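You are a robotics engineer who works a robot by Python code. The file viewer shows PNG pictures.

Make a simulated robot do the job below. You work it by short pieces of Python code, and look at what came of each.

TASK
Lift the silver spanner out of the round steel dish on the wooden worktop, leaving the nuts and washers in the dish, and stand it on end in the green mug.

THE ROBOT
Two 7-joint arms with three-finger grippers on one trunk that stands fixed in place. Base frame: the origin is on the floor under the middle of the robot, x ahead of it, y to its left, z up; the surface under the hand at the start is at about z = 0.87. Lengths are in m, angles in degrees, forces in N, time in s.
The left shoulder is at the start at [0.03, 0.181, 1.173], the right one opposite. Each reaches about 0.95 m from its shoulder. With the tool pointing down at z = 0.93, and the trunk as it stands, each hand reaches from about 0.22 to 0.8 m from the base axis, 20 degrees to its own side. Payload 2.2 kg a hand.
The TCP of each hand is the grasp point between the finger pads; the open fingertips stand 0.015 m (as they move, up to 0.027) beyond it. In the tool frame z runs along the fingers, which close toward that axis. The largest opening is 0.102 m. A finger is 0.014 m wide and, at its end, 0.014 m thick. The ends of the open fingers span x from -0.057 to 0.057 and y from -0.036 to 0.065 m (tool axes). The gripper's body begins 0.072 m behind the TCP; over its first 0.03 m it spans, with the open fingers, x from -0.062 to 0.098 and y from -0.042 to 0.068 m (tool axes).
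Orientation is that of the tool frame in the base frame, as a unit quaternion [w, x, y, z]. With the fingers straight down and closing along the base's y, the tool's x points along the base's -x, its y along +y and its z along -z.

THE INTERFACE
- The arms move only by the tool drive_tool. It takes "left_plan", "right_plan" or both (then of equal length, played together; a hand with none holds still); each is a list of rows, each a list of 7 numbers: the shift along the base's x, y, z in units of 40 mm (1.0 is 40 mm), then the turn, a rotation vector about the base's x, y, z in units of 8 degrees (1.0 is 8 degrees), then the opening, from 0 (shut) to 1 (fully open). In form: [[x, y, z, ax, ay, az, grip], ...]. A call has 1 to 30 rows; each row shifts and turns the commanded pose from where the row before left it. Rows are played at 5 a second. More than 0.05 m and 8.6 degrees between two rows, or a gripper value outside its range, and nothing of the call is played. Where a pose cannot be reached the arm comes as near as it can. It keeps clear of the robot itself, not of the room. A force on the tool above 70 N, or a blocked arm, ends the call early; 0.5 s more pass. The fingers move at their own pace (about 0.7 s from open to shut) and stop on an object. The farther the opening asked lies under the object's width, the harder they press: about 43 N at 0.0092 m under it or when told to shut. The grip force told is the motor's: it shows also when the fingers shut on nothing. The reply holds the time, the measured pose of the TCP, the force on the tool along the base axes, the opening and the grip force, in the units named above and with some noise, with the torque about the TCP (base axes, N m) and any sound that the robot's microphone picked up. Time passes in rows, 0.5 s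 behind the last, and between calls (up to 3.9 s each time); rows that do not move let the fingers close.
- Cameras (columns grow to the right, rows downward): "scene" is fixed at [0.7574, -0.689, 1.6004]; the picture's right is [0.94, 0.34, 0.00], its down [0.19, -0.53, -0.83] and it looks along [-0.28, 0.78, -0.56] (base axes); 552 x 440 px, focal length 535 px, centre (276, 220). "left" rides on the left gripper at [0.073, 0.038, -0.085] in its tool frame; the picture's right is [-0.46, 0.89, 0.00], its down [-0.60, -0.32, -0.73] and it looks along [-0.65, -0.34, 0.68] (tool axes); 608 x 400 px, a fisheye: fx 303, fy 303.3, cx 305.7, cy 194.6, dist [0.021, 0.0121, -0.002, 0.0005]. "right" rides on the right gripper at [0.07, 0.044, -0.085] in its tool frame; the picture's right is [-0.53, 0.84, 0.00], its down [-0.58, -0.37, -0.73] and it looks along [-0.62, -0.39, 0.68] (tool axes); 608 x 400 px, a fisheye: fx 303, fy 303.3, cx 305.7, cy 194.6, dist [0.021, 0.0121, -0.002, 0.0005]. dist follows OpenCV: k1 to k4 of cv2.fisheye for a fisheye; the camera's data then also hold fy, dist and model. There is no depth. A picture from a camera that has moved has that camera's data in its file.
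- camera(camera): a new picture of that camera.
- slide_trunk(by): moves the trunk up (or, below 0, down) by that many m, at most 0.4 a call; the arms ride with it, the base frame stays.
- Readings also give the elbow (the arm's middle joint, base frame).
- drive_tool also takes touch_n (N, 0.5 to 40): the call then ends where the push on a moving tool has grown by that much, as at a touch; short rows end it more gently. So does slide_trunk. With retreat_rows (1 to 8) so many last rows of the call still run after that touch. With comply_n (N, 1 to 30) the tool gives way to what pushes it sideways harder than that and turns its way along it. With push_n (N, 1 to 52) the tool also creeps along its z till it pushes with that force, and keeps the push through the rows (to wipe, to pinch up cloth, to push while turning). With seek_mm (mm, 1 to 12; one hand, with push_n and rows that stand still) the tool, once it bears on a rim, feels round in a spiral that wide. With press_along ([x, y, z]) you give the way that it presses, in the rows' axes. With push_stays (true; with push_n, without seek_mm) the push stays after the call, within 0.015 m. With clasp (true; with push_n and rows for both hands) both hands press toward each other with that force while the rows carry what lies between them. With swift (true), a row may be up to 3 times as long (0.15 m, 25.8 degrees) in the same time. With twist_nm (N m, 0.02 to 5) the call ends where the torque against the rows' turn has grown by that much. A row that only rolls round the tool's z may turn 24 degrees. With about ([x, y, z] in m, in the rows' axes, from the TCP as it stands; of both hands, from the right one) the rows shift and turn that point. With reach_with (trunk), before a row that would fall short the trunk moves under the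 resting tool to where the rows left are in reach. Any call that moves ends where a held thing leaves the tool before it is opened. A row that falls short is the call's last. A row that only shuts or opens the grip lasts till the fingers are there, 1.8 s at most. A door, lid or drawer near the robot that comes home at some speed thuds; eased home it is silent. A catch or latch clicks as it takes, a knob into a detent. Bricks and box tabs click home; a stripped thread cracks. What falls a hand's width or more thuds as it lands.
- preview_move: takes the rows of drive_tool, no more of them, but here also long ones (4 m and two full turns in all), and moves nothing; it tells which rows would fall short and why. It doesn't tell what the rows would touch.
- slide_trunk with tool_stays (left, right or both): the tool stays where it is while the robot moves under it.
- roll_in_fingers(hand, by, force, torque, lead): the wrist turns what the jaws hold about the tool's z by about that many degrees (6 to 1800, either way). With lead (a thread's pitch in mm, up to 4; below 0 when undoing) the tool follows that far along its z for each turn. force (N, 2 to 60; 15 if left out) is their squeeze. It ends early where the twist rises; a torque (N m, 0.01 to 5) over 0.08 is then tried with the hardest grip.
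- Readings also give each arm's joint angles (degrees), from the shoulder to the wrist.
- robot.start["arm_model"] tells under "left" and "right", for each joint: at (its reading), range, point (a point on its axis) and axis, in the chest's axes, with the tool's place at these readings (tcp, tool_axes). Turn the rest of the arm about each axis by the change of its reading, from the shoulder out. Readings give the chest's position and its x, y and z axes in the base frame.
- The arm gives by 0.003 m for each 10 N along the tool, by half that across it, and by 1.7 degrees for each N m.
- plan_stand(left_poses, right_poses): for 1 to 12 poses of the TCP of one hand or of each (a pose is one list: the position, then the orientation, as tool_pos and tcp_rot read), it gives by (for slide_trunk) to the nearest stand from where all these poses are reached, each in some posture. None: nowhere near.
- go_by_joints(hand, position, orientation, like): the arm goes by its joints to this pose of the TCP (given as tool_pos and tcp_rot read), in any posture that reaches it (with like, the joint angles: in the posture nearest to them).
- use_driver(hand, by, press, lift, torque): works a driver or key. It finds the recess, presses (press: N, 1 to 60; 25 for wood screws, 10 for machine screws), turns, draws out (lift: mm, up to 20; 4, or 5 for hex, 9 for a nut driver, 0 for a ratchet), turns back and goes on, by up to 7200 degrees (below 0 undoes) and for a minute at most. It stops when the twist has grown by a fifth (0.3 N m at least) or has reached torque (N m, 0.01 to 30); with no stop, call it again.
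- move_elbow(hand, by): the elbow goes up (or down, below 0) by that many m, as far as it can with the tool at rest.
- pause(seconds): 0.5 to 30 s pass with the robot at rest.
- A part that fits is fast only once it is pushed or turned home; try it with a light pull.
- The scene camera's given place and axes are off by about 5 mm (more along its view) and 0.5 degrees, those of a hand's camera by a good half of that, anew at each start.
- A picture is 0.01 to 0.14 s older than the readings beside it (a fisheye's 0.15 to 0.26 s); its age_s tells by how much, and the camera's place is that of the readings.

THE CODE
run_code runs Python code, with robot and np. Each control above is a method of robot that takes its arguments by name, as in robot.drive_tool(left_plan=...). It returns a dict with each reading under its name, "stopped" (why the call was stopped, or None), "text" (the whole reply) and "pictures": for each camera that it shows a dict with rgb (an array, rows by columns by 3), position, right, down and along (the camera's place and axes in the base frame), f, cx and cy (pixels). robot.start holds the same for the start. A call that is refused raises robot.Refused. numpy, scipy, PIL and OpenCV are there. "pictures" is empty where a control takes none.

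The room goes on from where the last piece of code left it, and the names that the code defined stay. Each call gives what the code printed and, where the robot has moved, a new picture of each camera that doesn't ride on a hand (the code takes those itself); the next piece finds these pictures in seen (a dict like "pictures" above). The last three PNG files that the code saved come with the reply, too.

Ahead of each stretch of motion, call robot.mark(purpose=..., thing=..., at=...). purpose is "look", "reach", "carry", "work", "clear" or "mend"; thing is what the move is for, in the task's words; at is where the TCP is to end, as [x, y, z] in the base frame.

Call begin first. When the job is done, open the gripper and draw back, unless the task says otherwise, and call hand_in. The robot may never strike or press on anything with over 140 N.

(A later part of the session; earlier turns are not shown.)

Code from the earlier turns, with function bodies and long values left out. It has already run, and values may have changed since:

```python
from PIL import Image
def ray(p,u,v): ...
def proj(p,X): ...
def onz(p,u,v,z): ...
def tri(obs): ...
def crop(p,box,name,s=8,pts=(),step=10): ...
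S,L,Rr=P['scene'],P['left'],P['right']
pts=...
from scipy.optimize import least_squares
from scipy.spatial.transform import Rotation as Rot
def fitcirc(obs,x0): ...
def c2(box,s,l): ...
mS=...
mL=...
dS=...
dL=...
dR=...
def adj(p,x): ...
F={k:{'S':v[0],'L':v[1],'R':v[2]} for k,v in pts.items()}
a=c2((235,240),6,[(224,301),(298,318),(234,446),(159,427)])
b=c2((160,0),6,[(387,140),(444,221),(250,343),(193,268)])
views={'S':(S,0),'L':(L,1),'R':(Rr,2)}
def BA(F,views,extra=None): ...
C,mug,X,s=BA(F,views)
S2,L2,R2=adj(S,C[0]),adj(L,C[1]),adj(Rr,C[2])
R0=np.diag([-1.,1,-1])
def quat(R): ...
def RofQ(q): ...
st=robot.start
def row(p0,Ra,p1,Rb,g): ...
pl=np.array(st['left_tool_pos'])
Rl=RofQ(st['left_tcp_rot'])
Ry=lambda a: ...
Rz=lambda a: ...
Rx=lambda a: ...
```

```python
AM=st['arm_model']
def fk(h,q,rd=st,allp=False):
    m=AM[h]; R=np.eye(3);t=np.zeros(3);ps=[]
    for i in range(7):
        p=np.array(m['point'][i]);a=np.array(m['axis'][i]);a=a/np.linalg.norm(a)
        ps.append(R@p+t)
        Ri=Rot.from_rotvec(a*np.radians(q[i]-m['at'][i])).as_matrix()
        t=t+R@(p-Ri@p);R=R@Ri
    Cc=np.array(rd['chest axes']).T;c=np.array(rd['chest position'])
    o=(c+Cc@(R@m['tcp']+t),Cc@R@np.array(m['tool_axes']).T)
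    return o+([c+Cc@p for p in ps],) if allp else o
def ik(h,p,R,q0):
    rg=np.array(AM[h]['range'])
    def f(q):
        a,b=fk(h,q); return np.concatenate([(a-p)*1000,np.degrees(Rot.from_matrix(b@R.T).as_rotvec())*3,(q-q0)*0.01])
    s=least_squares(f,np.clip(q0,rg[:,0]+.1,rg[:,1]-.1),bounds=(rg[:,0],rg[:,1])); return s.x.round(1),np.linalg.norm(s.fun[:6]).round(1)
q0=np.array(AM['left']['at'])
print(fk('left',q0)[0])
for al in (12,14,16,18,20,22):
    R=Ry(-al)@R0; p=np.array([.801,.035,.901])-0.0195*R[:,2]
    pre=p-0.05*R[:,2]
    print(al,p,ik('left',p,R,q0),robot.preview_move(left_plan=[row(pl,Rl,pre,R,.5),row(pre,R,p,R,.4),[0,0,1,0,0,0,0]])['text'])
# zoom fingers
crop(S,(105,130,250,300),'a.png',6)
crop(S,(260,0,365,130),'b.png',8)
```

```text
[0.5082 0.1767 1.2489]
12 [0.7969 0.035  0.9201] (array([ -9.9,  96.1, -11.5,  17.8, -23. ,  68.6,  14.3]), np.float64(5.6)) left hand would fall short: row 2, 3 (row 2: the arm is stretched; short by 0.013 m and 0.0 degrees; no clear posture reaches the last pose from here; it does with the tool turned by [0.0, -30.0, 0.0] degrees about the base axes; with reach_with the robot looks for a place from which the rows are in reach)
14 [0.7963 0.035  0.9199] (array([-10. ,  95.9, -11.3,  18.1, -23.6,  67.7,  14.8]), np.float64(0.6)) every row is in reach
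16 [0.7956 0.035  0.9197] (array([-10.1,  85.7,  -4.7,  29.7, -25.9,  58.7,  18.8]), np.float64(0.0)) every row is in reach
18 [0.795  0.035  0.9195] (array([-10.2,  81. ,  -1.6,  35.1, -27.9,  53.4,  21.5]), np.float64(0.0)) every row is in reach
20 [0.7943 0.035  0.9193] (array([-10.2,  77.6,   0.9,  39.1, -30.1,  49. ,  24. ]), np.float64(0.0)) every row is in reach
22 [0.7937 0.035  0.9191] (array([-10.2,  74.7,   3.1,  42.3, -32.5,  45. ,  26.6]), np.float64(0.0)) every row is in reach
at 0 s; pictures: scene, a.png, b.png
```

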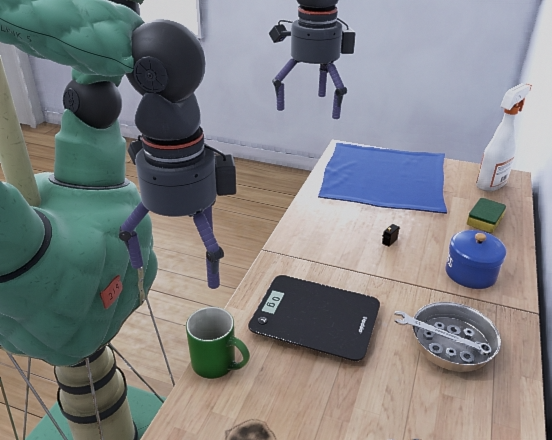

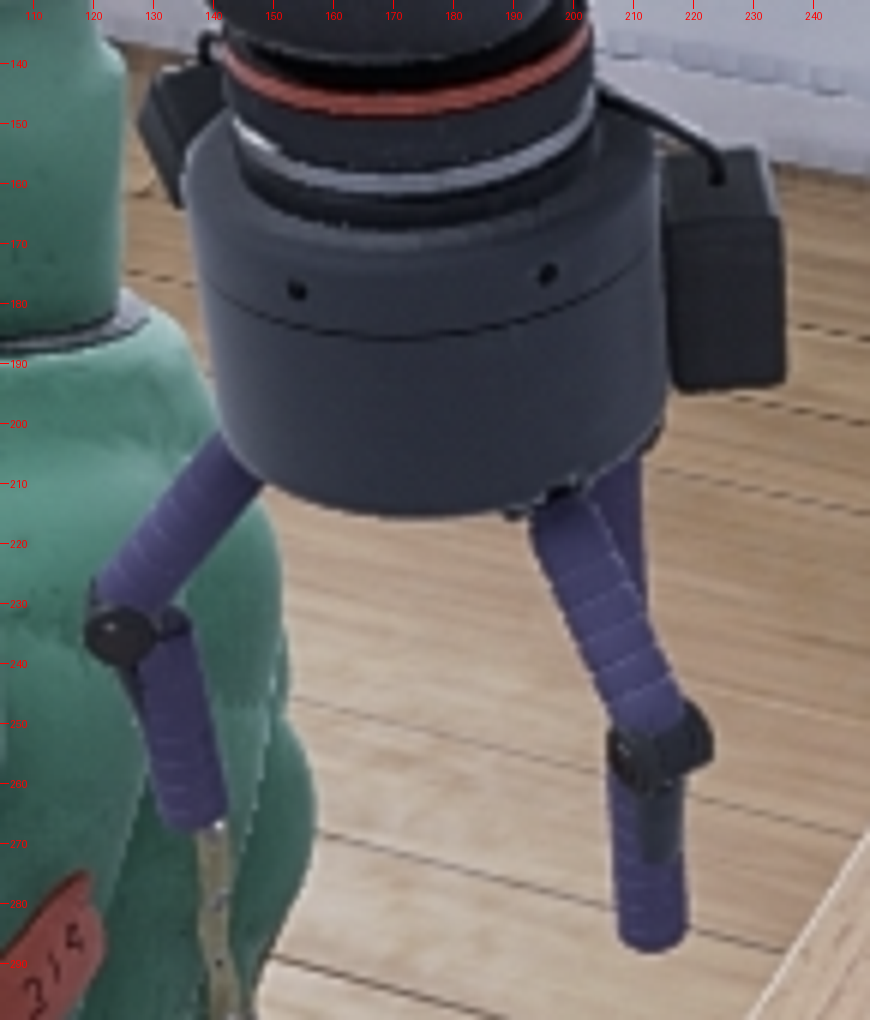

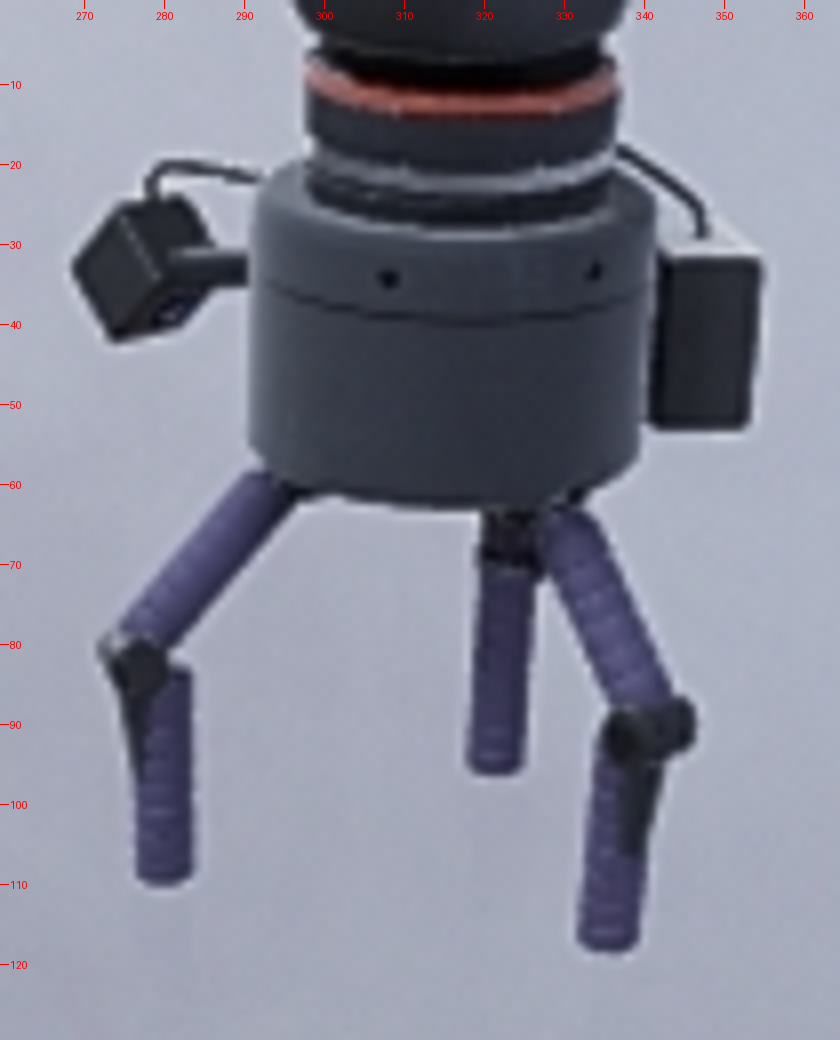

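```python
from scipy.optimize import minimize
def fingers(w):
    r=w/2+.007; out=[]
    ph=np.linspace(0,2*np.pi,12,endpoint=False)
    for a in (90,-30,210):
        e=np.array([np.cos(np.radians(a)),np.sin(np.radians(a)),0]);t=np.array([-e[1],e[0],0])
        for z in np.linspace(.0265,-.072,34):
            rr,rad=(r,.007) if z>0 else ((r+.005*min(1,-z/.017),.007+.0025*min(1,-z/.017)))
            out+= [e*rr+rad*(np.cos(f)*e+np.sin(f)*t)+[0,0,z] for f in ph]
    for z in (-.072,-.09,-.11):
        out+=[[.043*np.cos(f),.043*np.sin(f),z] for f in np.linspace(0,6.28,24)]
        if z<-.08: out+=[[-.062,y,z] for y in (-.02,0,.02)]
    return np.array(out)
def mugdist(Pw,m=mug):
    rho=np.hypot(Pw[:,0]-m[0],Pw[:,1]-m[1]); dz=np.maximum(Pw[:,2]-(m[2]-.002),0)
    return np.hypot(rho-m[3],dz)-.002
ang=np.radians(25.7); d_t=np.array([-np.cos(ang),0,np.sin(ang)])
for Lg in (0.088,0.092,0.097):
  end_t=np.array([0,.004,.0145])+Lg*d_t
  FP=np.vstack([fingers(.021),fingers(.028)])
  for lam in (5,10,15,20,25):
    R=Rz(90)@Ry(90-25.7-lam)@R0
    def cl(x):
        p=np.array([mug[0]+x[0],mug[1]+x[1],.874])-R@end_t
        return -min(mugdist(FP@R.T+p).min(),0.030-np.hypot(*x))
    s=minimize(cl,[0,.015],method='Nelder-Mead',options=dict(initial_simplex=[[0,.015],[.005,.015],[0,.02]],xatol=1e-5,fatol=1e-6))
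    print(Lg,lam,s.x,round(-s.fun,4),R@d_t,R[:,2])
for yaw in (60,75,90,105,120):
    R=Rz(yaw)@Ry(90-25.7-15)@R0; p=np.array([.443,-.125,.975])
    print(yaw,ik('left',p,R,q0),robot.plan_stand(left_poses=[[*p,*quat(R)],[*(p+[0,0,.12]),*quat(R)]])['text'])
```

```text
0.088 5 [0.0031 0.0111] -0.0016 [ 0.      0.0872 -0.9962] [-0.     -0.8599 -0.5105]
0.088 10 [0.001  0.0163] -0.0015 [ 0.      0.1736 -0.9848] [-0.     -0.8121 -0.5835]
0.088 15 [-0.0002  0.0172] -0.0014 [ 0.      0.2588 -0.9659] [-0.     -0.7581 -0.6521]
0.088 20 [0.0045 0.0201] -0.0014 [ 0.      0.342  -0.9397] [-0.     -0.6984 -0.7157]
0.088 25 [-0.    0.02] -0.0017 [ 0.      0.4226 -0.9063] [-0.     -0.6334 -0.7738]
0.092 5 [-0.0007  0.0202] -0.0015 [ 0.      0.0872 -0.9962] [-0.     -0.8599 -0.5105]
0.092 10 [0.002  0.0198] -0.0015 [ 0.      0.1736 -0.9848] [-0.     -0.8121 -0.5835]
0.092 15 [0.0002 0.0081] -0.0011 [ 0.      0.2588 -0.9659] [-0.     -0.7581 -0.6521]
0.092 20 [-0.0019  0.0163] -0.0007 [ 0.      0.342  -0.9397] [-0.     -0.6984 -0.7157]
0.092 25 [0.0045 0.0152] -0.0018 [ 0.      0.4226 -0.9063] [-0.     -0.6334 -0.7738]
0.097 5 [0.0013 0.017 ] -0.0016 [ 0.      0.0872 -0.9962] [-0.     -0.8599 -0.5105]
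0.097 10 [0.0052 0.0101] -0.0011 [ 0.      0.1736 -0.9848] [-0.     -0.8121 -0.5835]
0.097 15 [0.001  0.0099] 0.0008 [ 0.      0.2588 -0.9659] [-0.     -0.7581 -0.6521]
0.097 20 [-0.0011  0.02  ] 0.0013 [ 0.      0.342  -0.9397] [-0.     -0.6984 -0.7157]
0.097 25 [-0.     0.015] -0.0017 [ 0.      0.4226 -0.9063] [-0.     -0.6334 -0.7738]
60 (array([-14.5,  42.7,  22.1,  85.5,  36.3,  53.5,  50.7]), np.float64(0.0)) by: 0.0
75 (array([-13.9,  34.9,  28.3,  91.7,  48.7,  41.5,  49.3]), np.float64(0.0)) by: 0.0
90 (array([-14.6,  24.4,  40.4,  93.3,  65.9,  31.2,  44.2]), np.float64(0.0)) by: 0.0
105 (array([-17.1,   7.1,  64.4,  84.9,  82.9,  22.9,  41.7]), np.float64(0.0)) by: 0.0
120 (array([-21.6, -15.7,  95. ,  69.6,  88.1,  13. ,  52.8]), np.float64(0.0)) by: 0.0
at 0 s; pictures: scene
```

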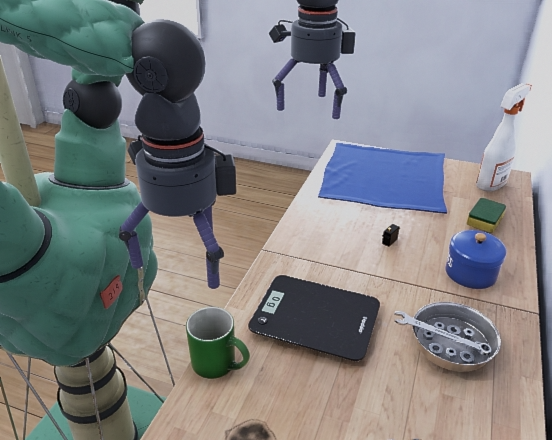

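```python
def gframe(a,rho,psi):
    a=np.array(a,float);a/=np.linalg.norm(a); s=np.cross([0,0,1],a);s/=np.linalg.norm(s);n=np.cross(a,s)
    r,p=np.radians([rho,psi]); s2=s*np.cos(r)+n*np.sin(r);n2=n*np.cos(r)-s*np.sin(r)
    y=-n2;z=-s2*np.cos(p)+a*np.sin(p); return np.array([np.cross(y,z),y,z]).T
a=np.array([1,-.018,-.15]);G=np.array([.743,.039,.915])
cam=np.array([[x,y,z] for x in (.06,.098) for y in (.02,.062) for z in (-.074,-.11)])
for rho,psi in ((15,10),(15,15),(15,20),(18,15),(18,20),(18,25)):
    R=gframe(a,rho,psi); p=G-R@[0,.005,.008]; pre=p-.06*R[:,2]
    q,e=ik('left',p,R,np.array([-5,70,10,40,60,70,0.]))
    print(rho,psi,p,R[:,2],q,e,'cam low',(cam@R.T+p)[np.argmin((cam@R.T)[:,2])],'wrist',p-.23*R[:,2])
    print('  ',robot.preview_move(left_plan=[row(pl,Rl,pre,R,.5),row(pre,R,p,R,.4),[0,0,1,0,0,0,0]])['text'],robot.plan_stand(left_poses=[[*p,*quat(R)]])['text'])
print(np.array(fk('left',q,allp=True)[2]))
for n,uv,z in (('scale far-left',(377,298),.888),('scale near-left',(278,274),.888),('black',(390,240),.875),('black top',(391,229),.90),('edge',(262,249),.868),('edge',(142,438),.868)): print(n,onz(S2,*uv,z))
```

```text
15 10 [0.7428 0.0453 0.922 ] [ 0.1168 -0.9535 -0.2778] [ 11.7  87.    3.4  25.6  55.8  77.5 -20.2] 0.0 cam low [0.6665 0.1231 0.8894] wrist [0.7159 0.2646 0.9859]
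   every row is in reach by: None
15 15 [0.7421 0.0452 0.9221] [ 0.2021 -0.9368 -0.2856] [ 11.6  76.4  12.5  34.1  59.6  69.2 -26.9] 0.0 cam low [0.6604 0.1168 0.8886] wrist [0.6956 0.2607 0.9878]
   every row is in reach by: -0.1
15 20 [0.7414 0.045  0.9221] [ 0.2858 -0.913  -0.2912] [ 11.5  69.4  18.6  39.8  64.3  62.5 -32.6] 0.0 cam low [0.6548 0.11   0.8875] wrist [0.6757 0.255  0.9891]
   every row is in reach by: -0.1
18 15 [0.7421 0.0448 0.9224] [ 0.1951 -0.9223 -0.3336] [ 11.   75.1  12.6  35.1  57.   67.6 -26.1] 0.0 cam low [0.661  0.1187 0.8926] wrist [0.6972 0.257  0.9991]
   every row is in reach by: -0.1
18 20 [0.7414 0.0446 0.9224] [ 0.279  -0.8989 -0.3379] [ 10.9  68.2  18.6  40.7  61.7  60.7 -31.8] 0.0 cam low [0.6554 0.112  0.8912] wrist [0.6773 0.2514 1.0001]
   every row is in reach by: -0.1
18 25 [0.7408 0.0444 0.9224] [ 0.3608 -0.8686 -0.3396] [ 10.6  62.5  24.2  44.6  67.4  54.7 -37.5] 0.0 cam low [0.6503 0.1049 0.8896] wrist [0.6578 0.2442 1.0005]
   every row is in reach by: -0.1
[[0.0294 0.1232 1.0149]
 [0.0295 0.1807 1.1724]
 [0.1926 0.239  1.2431]
 [0.3786 0.2623 1.2056]
 [0.4848 0.2658 1.1571]
 [0.6584 0.243  1.0002]
 [0.6837 0.1822 0.9764]]
scale far-left [0.6822 0.1072 0.888 ]
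scale near-left [0.4769 0.1092 0.888 ]
black [0.6715 0.3243 0.875 ]
black top [0.6693 0.3321 0.9   ]
edge [0.4061 0.2011 0.868 ]
edge [ 0.4044 -0.3014  0.868 ]
at 0 s; pictures: scene
```

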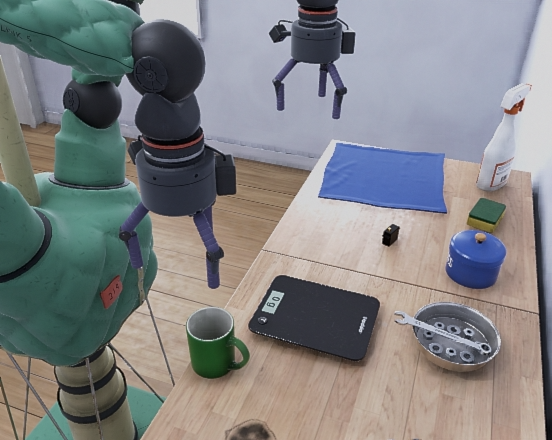

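```python
from scipy.spatial.transform import Slerp
def rows_from(poses,gs):
    return [row(poses[i][0],poses[i][1],poses[i+1][0],poses[i+1][1],float(gs[i])) for i in range(len(poses)-1)]
def bez(Ps,t):
    Ps=[np.array(p,float) for p in Ps]
    while len(Ps)>1: Ps=[(1-t)*Ps[i]+t*Ps[i+1] for i in range(len(Ps)-1)]
    return Ps[0]
def path(Ps,Ra,Rb,n,g0,g1,ease=.6):
    sl=Slerp([0,1],Rot.from_matrix([Ra,Rb])); u=np.linspace(0,1,n+1); t=np.clip((1-ease)*u+ease*(3*u*u-2*u**3),0,1)
    return rows_from([(bez(Ps,x),sl(x).as_matrix()) for x in t],g0+(g1-g0)*t[1:])
def cur(r,h='left'): return np.array(r[h+'_tool_pos']),RofQ(r[h+'_tcp_rot'])
def show(r,h='left'): print(r['stopped'],{k:r[k] for k in r if k.startswith(h) or k in('time_s','chest position')}, [l for l in r['text'].split('\n') if 'sound' in l.lower() or 'heard' in l.lower()])
def snap(c,name=None,s=2):
    r=robot.camera(camera=c);p=r['pictures'][c]
    if name: im=Image.fromarray(p['rgb']); im.resize((im.width*s,im.height*s),Image.LANCZOS).save(name)
    return p
Rg=gframe(a,17,14); pg=G-Rg@[0,.005,.008]; pre=pg-.055*Rg[:,2]
W1=np.array([.705,.135,1.02]); RW1=Slerp([0,1],Rot.from_matrix([Rl,Rg]))(.8).as_matrix()
plan=path([pl,[.65,.16,1.14],W1],Rl,RW1,12,1,.42)
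print(np.abs(plan).max(0),robot.preview_move(left_plan=plan)['text'])
robot.mark(purpose='reach',thing='silver spanner',at=[float(v) for v in pg])
r=robot.drive_tool(left_plan=plan); print(r['text'])
L_1=snap('left','a.png'); r1=r
```

```text
[0.5646 0.118  0.6168 0.771  0.044  0.1458 0.9738] every row is in reach
time_s: 3.9
left_tool_pos: [0.7041, 0.1347, 1.0185]
left_tcp_rot: [0.027, -0.09, 0.874, -0.477]
left_force: [-0.3, -0.1, 0.6]
left_torque: [-0.01, -0.03, 0.03]
left_gripper_width: 0.0399
left_grip_force: 0.0
left_joint angles: [12.6, 54.1, 8.8, 56.6, 41.4, 66.9, -21.6]
left_elbow: [0.3583, 0.3017, 1.2971]
right_tool_pos: [0.4849, -0.2486, 1.2106]
right_tcp_rot: [-0.001, 0.0, 1.0, -0.001]
right_force: [0.1, -0.2, 0.5]
right_torque: [0.0, 0.02, 0.01]
right_gripper_width: 0.0994
right_grip_force: 0.1
right_joint angles: [-3.8, 6.7, 10.0, 92.6, -20.9, 73.1, 10.3]
right_elbow: [0.14, -0.2955, 1.5064]
left joints allow a turn about the tool's z of: [150.0, -190.0]
trunk travel left (down, up): [-0.257, 0.283]
chest position: [0.0045, -0.0003, 1.1706]
chest axes: [[1.0, 0.0, -0.0035], [0.0, 1.0, -0.0001], [0.0035, 0.0001, 1.0]]
at 4 s; pictures: scene, a.png
```

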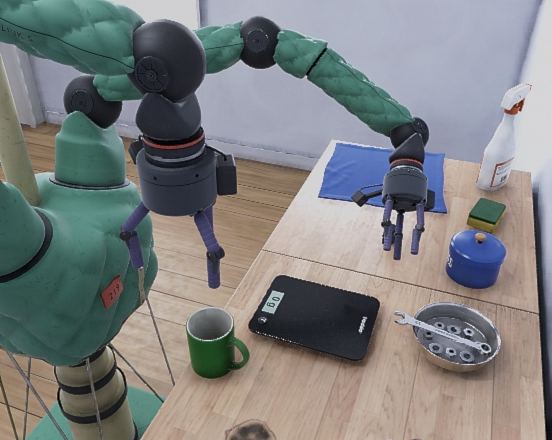

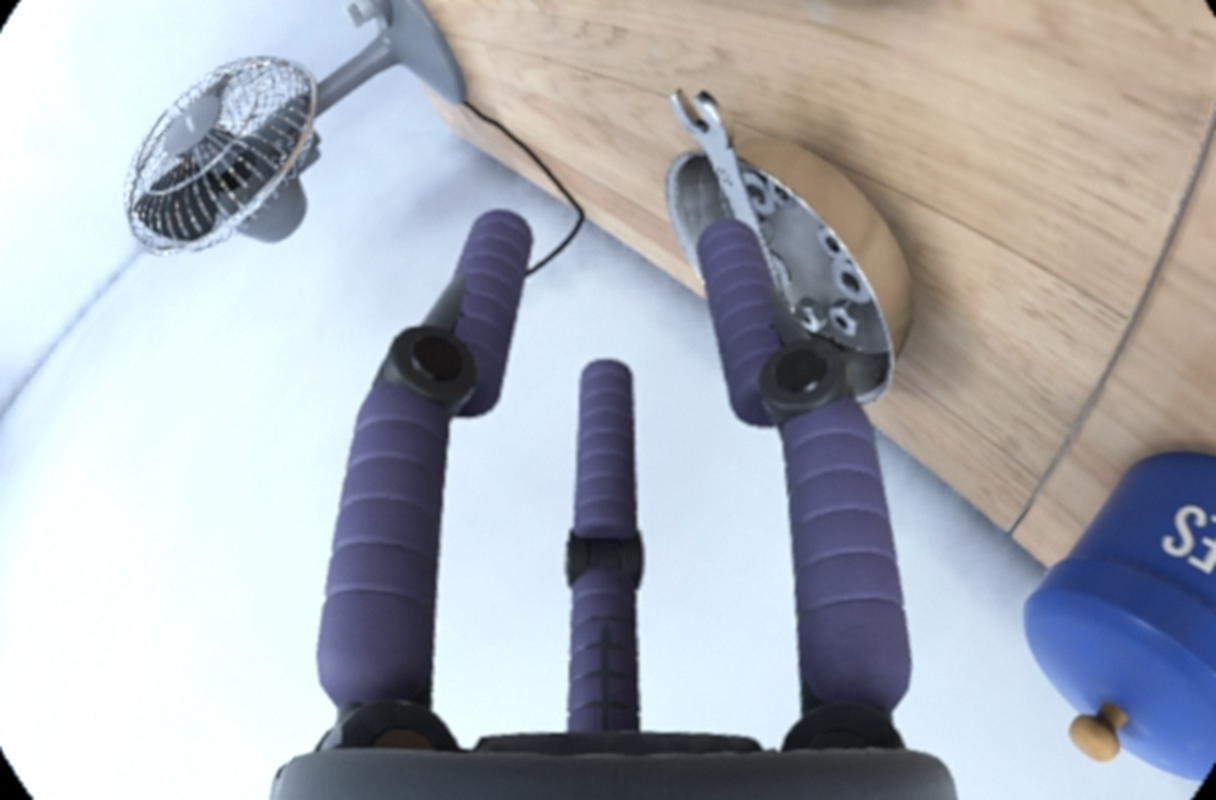

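```python
def avgsnap(c,n=4):
    ps=[robot.camera(camera=c)['pictures'][c] for i in range(n)]
    p=dict(ps[-1]); p['rgb']=np.mean([q['rgb'] for q in ps],0).round().astype(np.uint8)
    for k in ('position','right','down','along'): p[k]=np.mean([q[k] for q in ps],0)
    return p,np.std([q['position'] for q in ps],0)
L_1,sd=avgsnap('left'); S_1,_=avgsnap('scene'); print(sd)
print(robot.camera(camera='left')['text'])
def tips(w,z=.0265):
    r=w/2+.007;o=[]
    for a_ in (90,-30,210):
        c=r*np.array([np.cos(np.radians(a_)),np.sin(np.radians(a_)),0])
        o+=[c+[.007*np.cos(f),.007*np.sin(f),z] for f in np.linspace(0,6.28,16)]
    return np.array(o)
p1,R1=cur(r1); T=tips(.04)@R1.T+p1
La=adj(L_1,C[1])
crop(La,(320,30,470,180),'a.png',7,[proj(La,X[k]) for k in X]+[proj(La,t) for t in T])
Sa=adj(S_1,C[0])
crop(Sa,(345,160,445,270),'b.png',9,[proj(Sa,t) for t in T])
crop(La,(325,35,385,115),'c.png',12)
```

```text
[0. 0. 0.]
taken
at 4 s; pictures: a.png, b.png, c.png
```

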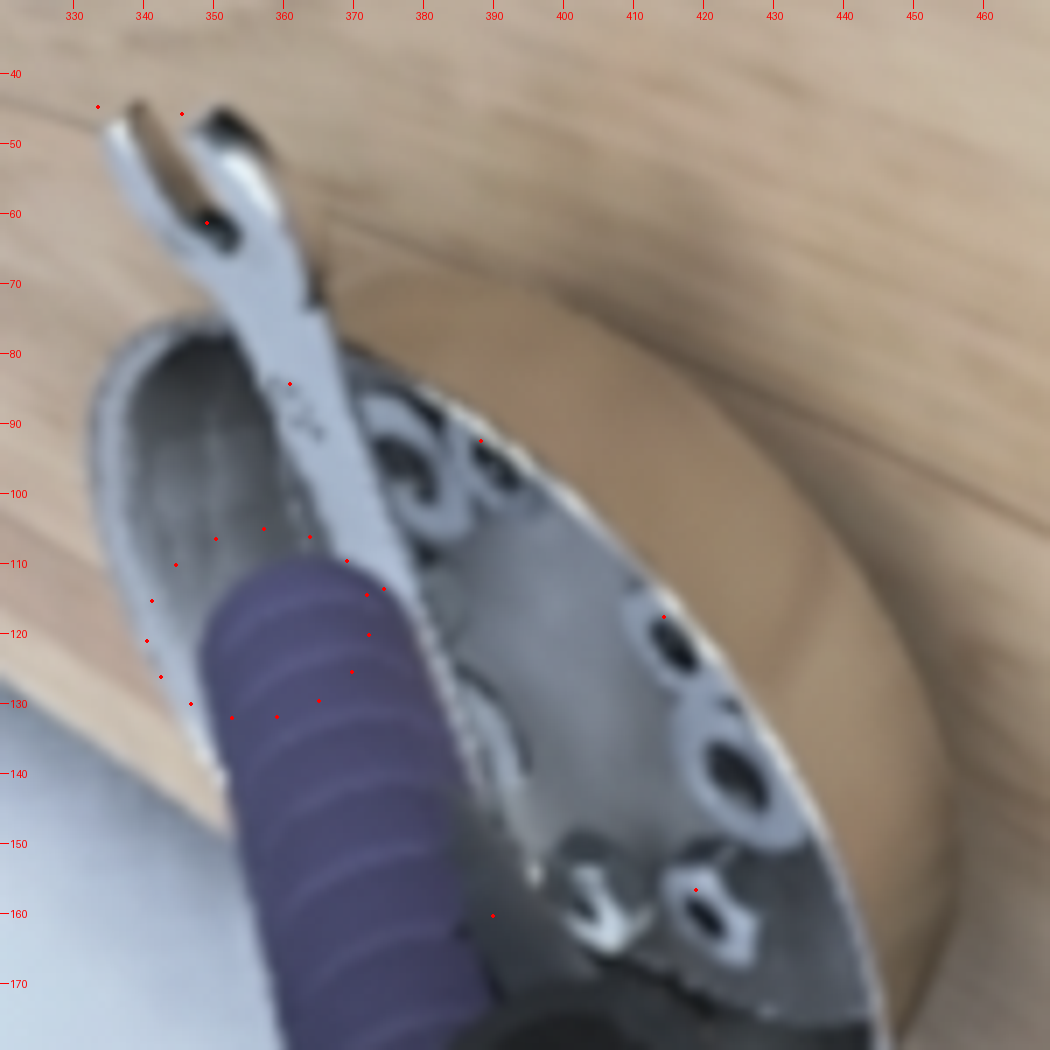

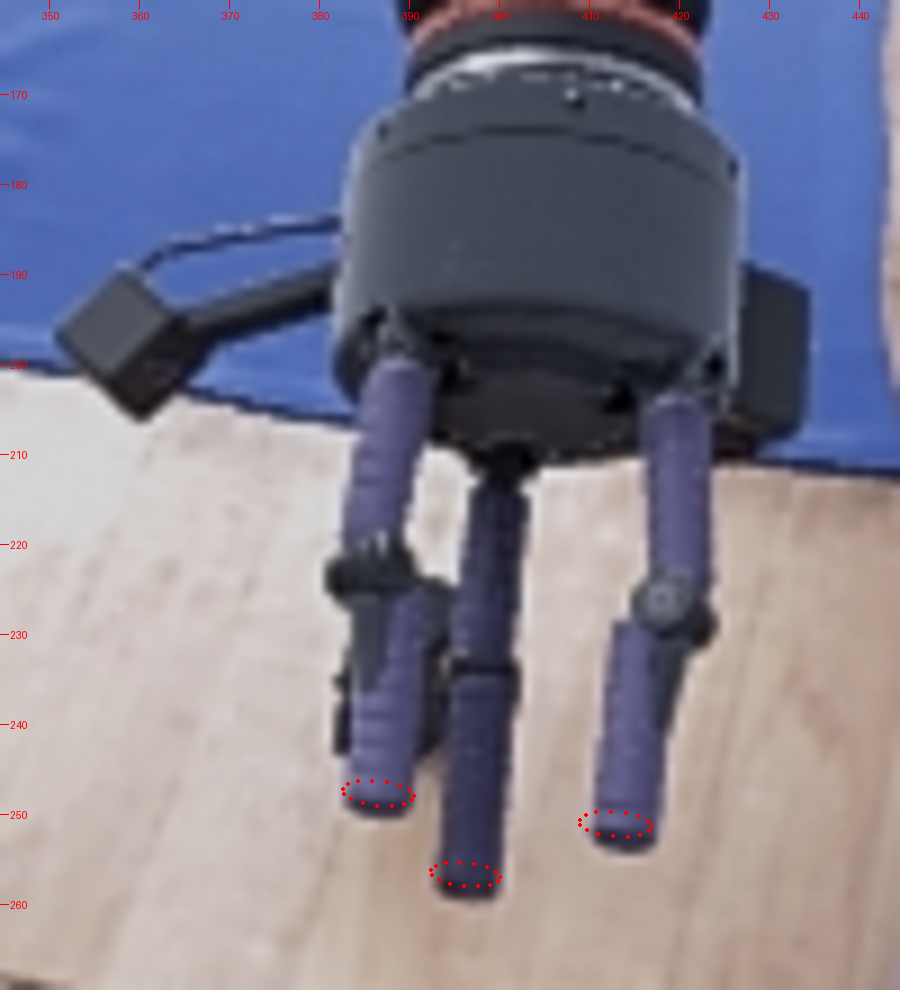

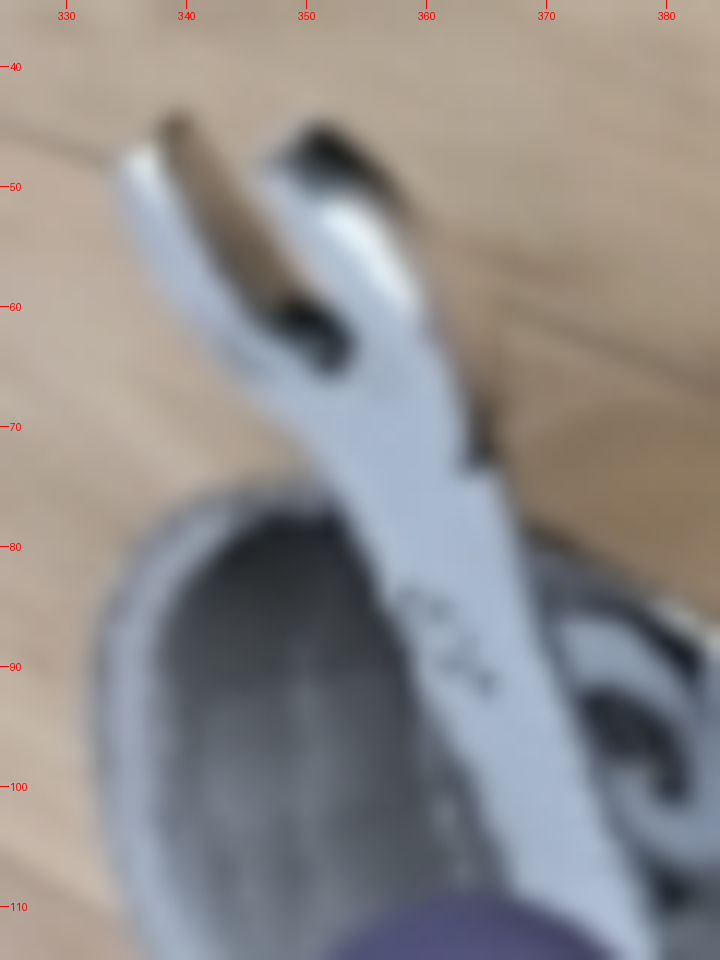

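```python
def camtool(p,pos,R):
    q=dict(p); q['position']=R.T@(p['position']-pos)
    for k in ('right','down','along'): q[k]=R.T@p[k]
    return q
Lt0=camtool(L,pl,Rl);Lt1=camtool(L_1,p1,R1)
for q in (Lt0,Lt1): print(q['position'],q['right'],q['down'],q['along'])
Lt=dict(Lt0); Lt['position']=np.array([.073,.038,-.085])
A=dict(Lt);A['rgb']=L['rgb']; crop(A,(110,70,500,330),'a.png',3,[proj(Lt,t) for t in tips(.1,.015)],step=20)
A=dict(Lt);A['rgb']=L_1['rgb']; crop(A,(190,90,430,290),'b.png',5,[proj(Lt,t) for t in tips(.04)]+[proj(Lt,t) for t in tips(.04,0)],step=20)
```

```text
[ 0.0713  0.0373 -0.0838] [-0.4662  0.8846  0.0013] [-0.6035 -0.3171 -0.7316] [-0.6468 -0.3419  0.6817]
[ 0.0717  0.0398 -0.0852] [-0.4646  0.8855  0.0013] [-0.6043 -0.316  -0.7315] [-0.6473 -0.3406  0.6819]
at 4 s; pictures: a.png, b.png
```

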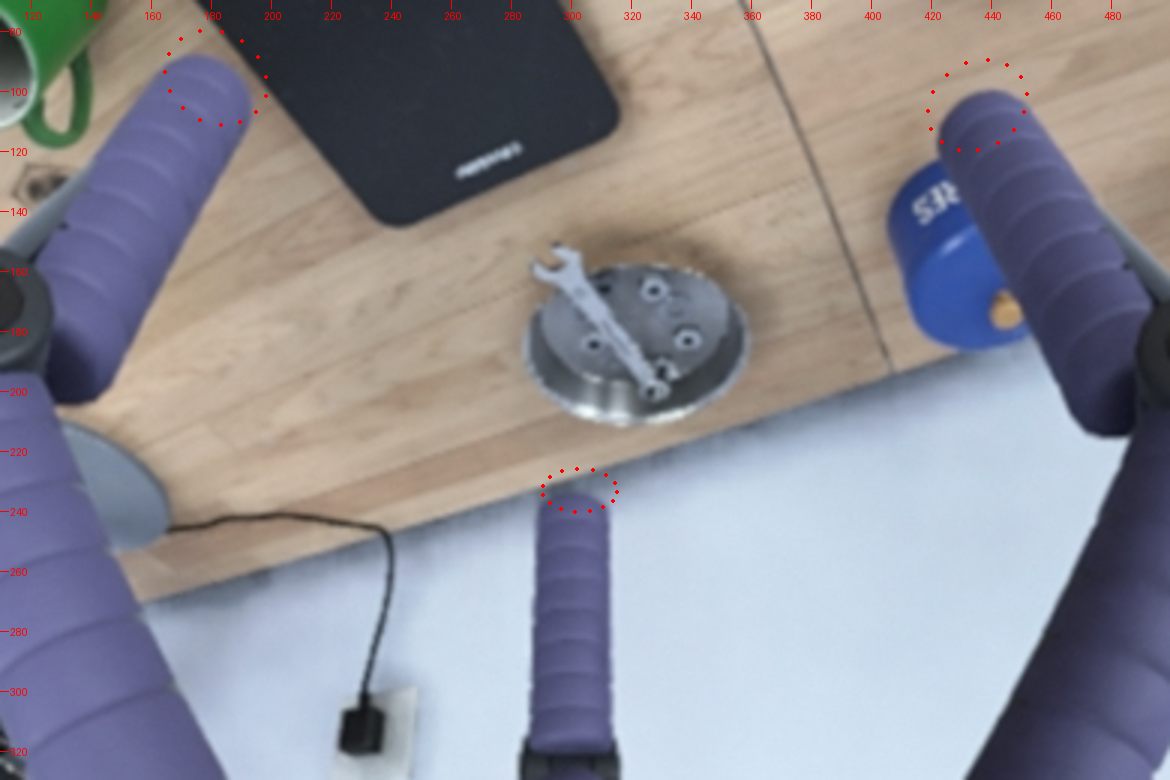

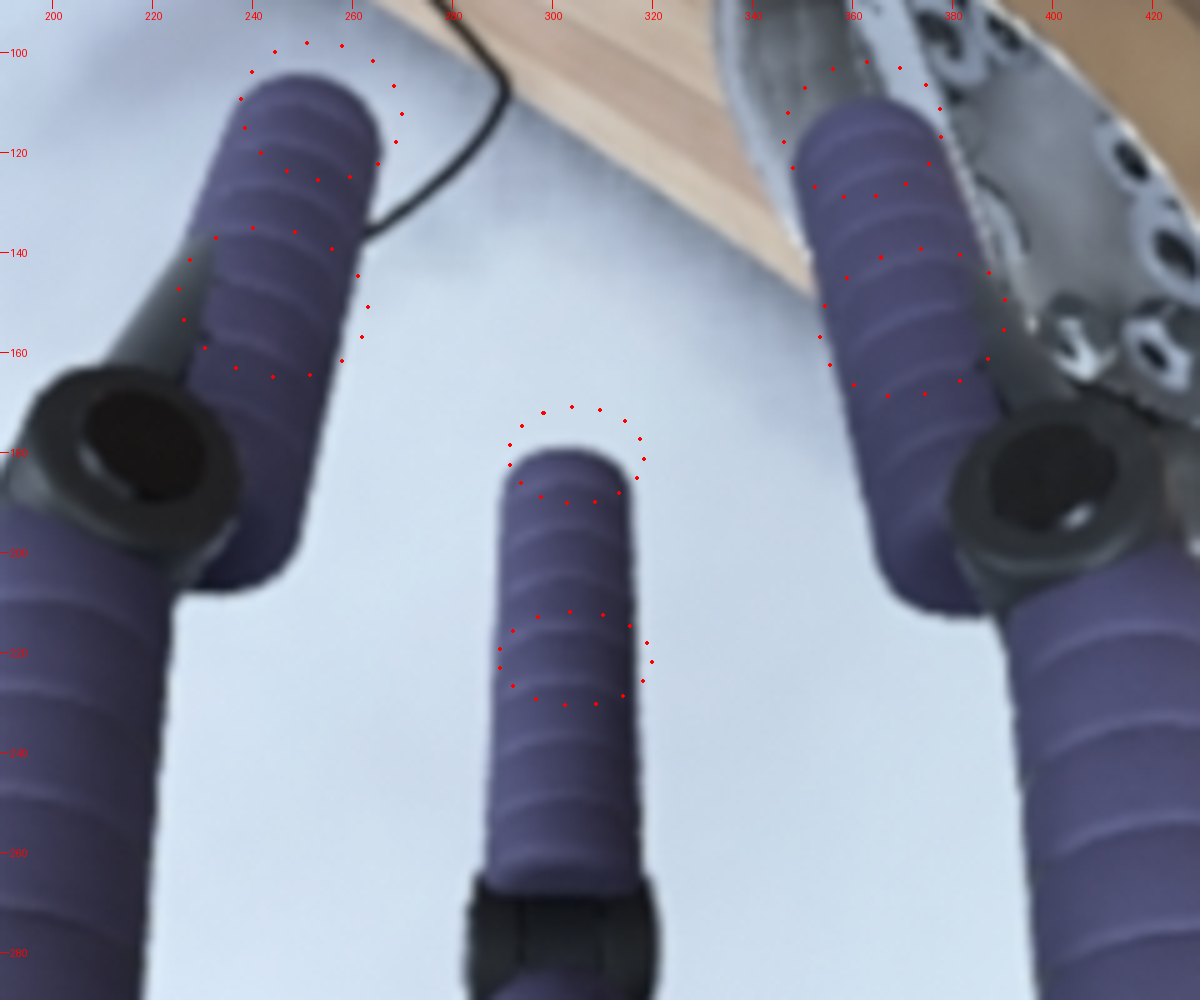

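```python
Mct=Rot.from_matrix([np.array([q['right'],q['down'],q['along']]).T for q in (Lt0,Lt1)]).mean().as_matrix()
def toolfromcam(p):
    R=Rot.from_matrix(np.array([p['right'],p['down'],p['along']]).T@Mct.T).as_matrix()
    return p['position']-R@[.073,.038,-.085],R
print(toolfromcam(L)[0],pl,toolfromcam(L_1)[0],p1,W1)
for k,uv in {'13':(361.5,88),'throat':(350.5,65),'tipA':(347,48),'tipB':(335.5,48),'nut1':(415.7,122),'nut2':(420,160.7),'nut4':(390.3,96.7),'spot':(410,6),'seam':(506,267),'knob':(547,369)}.items(): F[k]['L1']=uv
views['L1']=(L_1,1)
def fc(w,a_,z): return np.array([(w/2+.007)*np.cos(np.radians(a_)),(w/2+.007)*np.sin(np.radians(a_)),z])
# known tool-frame points: (w, angle, z, pixel offset from nominal prediction)
FO=[(.1,-30,.015,(-2.5,5)),(.1,90,.015,(1.5,6.5)),(.1,210,.015,(-1.5,5.5)),(.04,-30,.0265,(-3,3.5)),(.04,90,.0265,(1,4)),(.04,210,.0265,(-1.5,5))]
pt1,Rt1=toolfromcam(L_1);pt0,Rt0=toolfromcam(L)
SO=[(pt1+Rt1@fc(.04,a_,.0265),uv) for a_,uv in zip((-30,90,210),c2((345,160),9,[(381,805),(470,886),(625,839)]))]
SO+=[(pt0+Rt0@fc(.1,a_,.015),uv) for a_,uv in zip((-30,90,210),c2((260,0),8,[(164,878),(495,768),(607,945)]))]
def BA2(F,views):
    keys=list(F); X0=[tri([(views[c][0],*uv) for c,uv in F[k].items()])[0] for k in keys]
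    sig=np.array([.004,.004,.008,*[np.radians(.4)]*3]+[.002,.002,.003,*[np.radians(.3)]*3]*2)
    def f(x):
        r=[x[:18]/sig]; V={c:adj(p,x[6*i:6*i+6]) for c,(p,i) in views.items()}
        for j,k in enumerate(keys):
            for c,uv in F[k].items(): r.append((proj(V[c],x[22+3*j:25+3*j])-uv)/(0.7 if k not in('knob','seam','corner','spot') else 1.5))
        m=x[18:22]
        for c,uvs in (('S',mS),('L',mL)):
            r.append(np.array([np.linalg.norm(onz(V[c],u,v,m[2])[:2]-m[:2])-m[3] for u,v in uvs])/0.0012)
        A=adj(Lt,x[6:12])
        for w,a_,z,o in FO: r.append((proj(A,fc(w,a_,z))-proj(Lt,fc(w,a_,z))-o)/[1.5,3])
        for Xw,uv in SO: r.append((proj(V['S'],Xw)-uv)/0.8)
        return np.concatenate(r)
    s=least_squares(f,np.concatenate([np.zeros(18),[.44,-.13,.968,.037],np.ravel(X0)]),loss='soft_l1',x_scale=0.003)
    x=s.x
    return x[:18].reshape(3,6),x[18:22],{k:x[22+3*j:25+3*j] for j,k in enumerate(keys)},s
C,mug,X,s=BA2(F,views)
print(C[:,:3],np.degrees(C[:,3:]),mug,s.cost,np.abs(s.fun).max(),s.fun[-24:].round(1))
for k in X: print(k,X[k])
S2,L2,R2=adj(S,C[0]),adj(L,C[1]),adj(Rr,C[2]);La=adj(L_1,C[1])
dL1=c2((320,30),7,[(100,450),(120,370),(200,322),(365,355),(470,415),(570,495),(680,610),(810,820),(870,980),(130,600),(200,740)])
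dish,e=fitcirc([(S2,dS),(L2,dL),(R2,dR),(La,dL1)],[.82,.04,.91,.07]);print(dish,e)
```

```text
[0.5145 0.1773 1.2467] [0.5129 0.1781 1.2479] [0.7051 0.1362 1.017 ] [0.7041 0.1347 1.0185] [0.705 0.135 1.02 ]
[[ 0.002   0.0004  0.0046]
 [-0.0008 -0.0024  0.0007]
 [ 0.0011  0.0016 -0.0006]] [[-0.1091  0.1582 -0.4409]
 [ 0.1673  0.5834 -0.1938]
 [-0.1179  0.1641  0.2331]] [ 0.4449 -0.1296  0.9644  0.0372] 14.22730797282307 1.9447521441393718 [ 0.4  0.1 -0.8  0.1 -0.2 -0.1  1.1  0.7 -1.   0.7  0.   0.1 -0.   0.3 -0.4  0.4 -1.   0.1  0.5 -1.  -0.3 -0.1 -0.4 -1.1]
ring [0.8826 0.0404 0.9003]
throat [0.7407 0.0416 0.9188]
13 [0.7651 0.0431 0.9156]
tipA [0.7224 0.0477 0.9217]
tipB [0.7271 0.031  0.9204]
nut1 [0.8035 0.0764 0.8916]
nut2 [0.855  0.0783 0.892 ]
nut3 [0.829  0.0196 0.8919]
nut4 [0.788  0.0488 0.8919]
lcd0 [0.4835 0.0618 0.8886]
lcd1 [0.5087 0.0622 0.8888]
lcd2 [0.5089 0.     0.888 ]
lcd3 [ 0.4839 -0.0002  0.8878]
logo [0.6715 0.0321 0.8877]
spot [0.7082 0.0655 0.8692]
corner [ 0.4072 -0.6836  0.8757]
seam [0.9842 0.2008 0.8672]
knob [0.8509 0.2803 0.9646]
[0.8305 0.0507 0.9102 0.073 ] 0.0041
at 4 s; pictures: none, as the robot has not moved
```

```python
a=np.array([1,-.018,-.145]);G=np.array([.7425,.042,.9157])
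Rg=gframe(a,17,14); pg=G-Rg@[0,.0065,.008]; pre=pg-.045*Rg[:,2]
print(pg,pre)
plan=path([W1,pre-.03*Rg[:,2]+[0,0,.01],pre],RW1,Rg,6,.42,.42)
print(np.abs(plan).max(0),robot.preview_move(left_plan=plan+[row(pre,Rg,pg,Rg,.42)])['text'])
robot.mark(purpose='reach',thing='silver spanner',at=[float(v) for v in pg])
r=robot.drive_tool(left_plan=plan); show(r)
L_2,_=avgsnap('left',2); pt2,Rt2=toolfromcam(L_2); print(pt2,pt2-pre,np.degrees(Rot.from_matrix(Rt2@Rg.T).as_rotvec()))
La=adj(L_2,C[1]); snap('left','a.png')
crop(La,(220,50,400,250),'b.png',5,[proj(La,X[k]) for k in ('throat','13','tipA','tipB','ring')])
```

```text
[0.7419 0.0475 0.9244] [0.7337 0.0894 0.9386]
[0.1751 0.2519 0.4771 0.3783 0.0289 0.0706 0.42  ] every row is in reach
None {'time_s': 5.5, 'left_tool_pos': [0.7327, 0.0904, 0.9382], 'left_tcp_rot': [0.034, -0.111, 0.804, -0.583], 'left_force': [0.6, -0.5, -0.2], 'left_torque': [0.0, 0.0, 0.04], 'left_gripper_width': 0.0399, 'left_grip_force': 0.0, 'left_joint angles': [14.3, 72.0, 8.1, 43.5, 56.5, 70.6, -28.5], 'left_elbow': [0.3876, 0.2843, 1.1888], "left joints allow a turn about the tool's z of": [150.0, -200.0], 'chest position': [0.0047, -0.0005, 1.1706]} []
[0.733  0.091  0.9376] [-0.0007  0.0015 -0.001 ] [0.1479 0.4413 0.2055]
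at 5 s; pictures: scene, a.png, b.png
```

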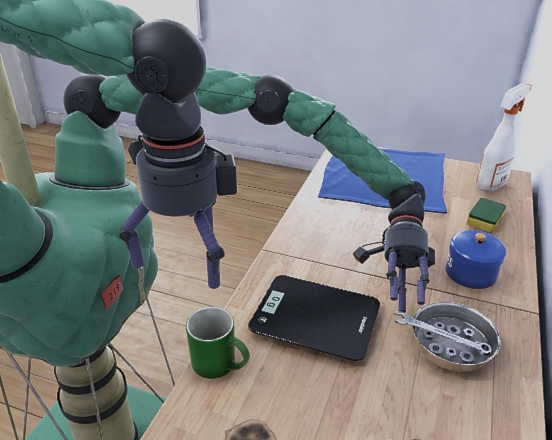

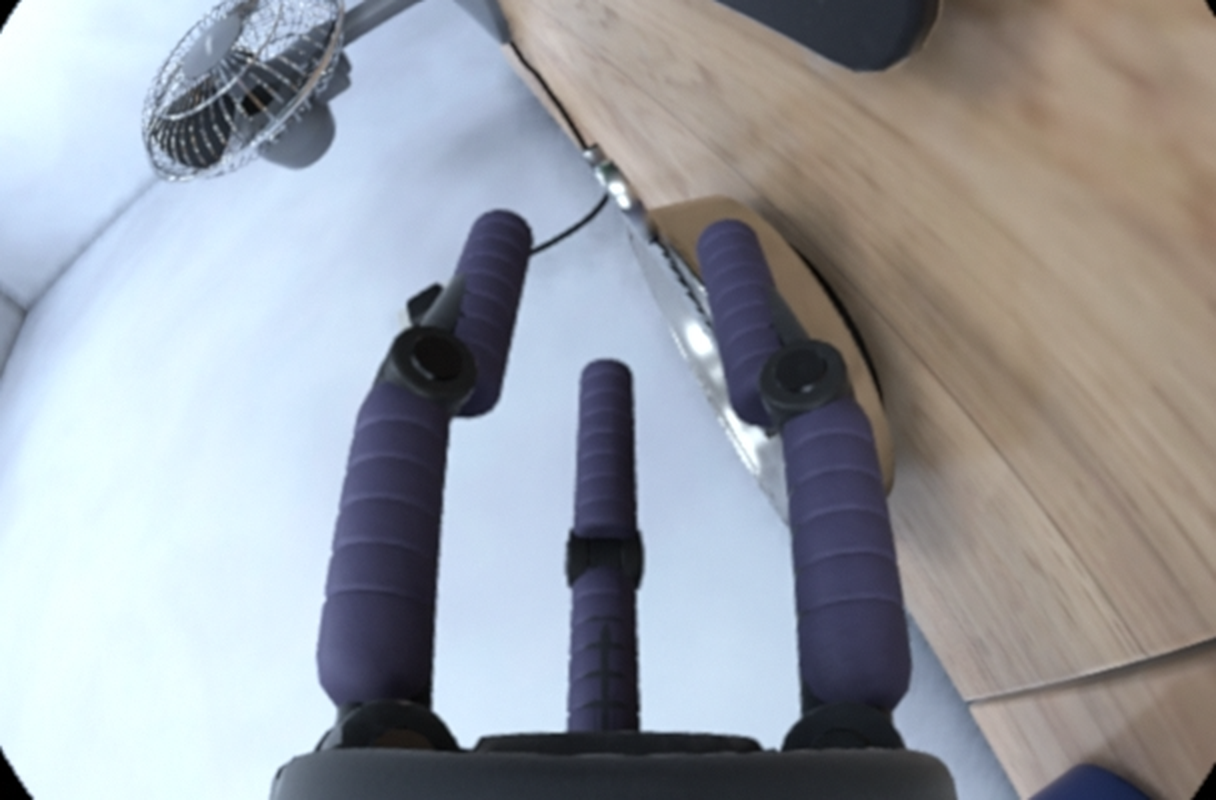

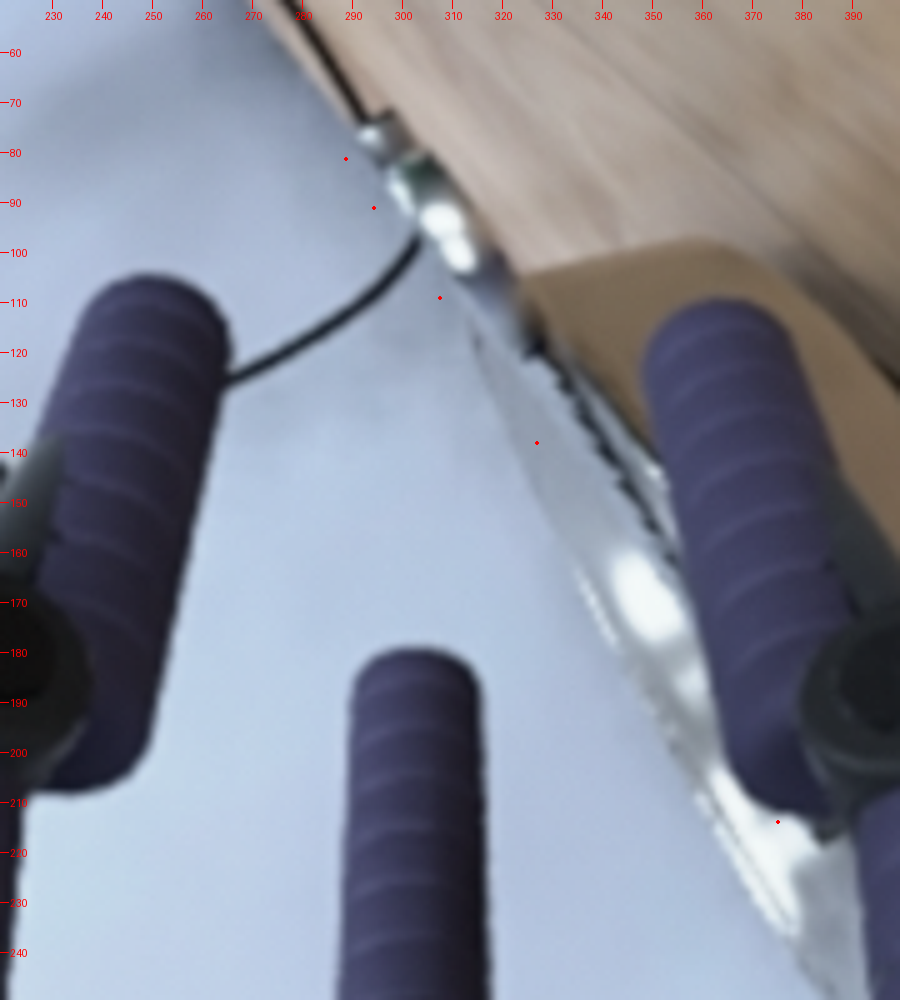

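```python
pg=pg+[0,0,-.0015]
plan=path([pre,pg],Rg,Rg,6,.42,.42)
robot.mark(purpose='reach',thing='silver spanner',at=[float(v) for v in pg])
r=robot.drive_tool(left_plan=plan,touch_n=4); show(r)
L_3,_=avgsnap('left',2); pt3,Rt3=toolfromcam(L_3); print(pt3,pt3-pg,np.degrees(Rot.from_matrix(Rt3@Rg.T).as_rotvec()))
La=adj(L_3,C[1]); snap('left','a.png')
crop(La,(220,70,420,270),'b.png',5,[proj(La,X[k]) for k in ('throat','13','tipA','tipB','ring')])
S_3,_=avgsnap('scene');crop(S_3,(350,240,515,385),'c.png',6)
```

```text
None {'time_s': 7.9, 'left_tool_pos': [0.7405, 0.0464, 0.9225], 'left_tcp_rot': [0.034, -0.111, 0.804, -0.583], 'left_force': [0.6, -0.8, 0.0], 'left_torque': [0.0, -0.01, -0.03], 'left_gripper_width': 0.0399, 'left_grip_force': 0.1, 'left_joint angles': [11.3, 75.8, 8.0, 40.9, 58.1, 67.9, -28.0], 'left_elbow': [0.3914, 0.2611, 1.1731], "left joints allow a turn about the tool's z of": [150.0, -200.0], 'chest position': [0.0047, -0.0006, 1.1706]} []
[0.7403 0.047  0.9221] [-0.0016 -0.0005 -0.0007] [0.1632 0.4678 0.2989]
at 8 s; pictures: scene, a.png, b.png, c.png
```

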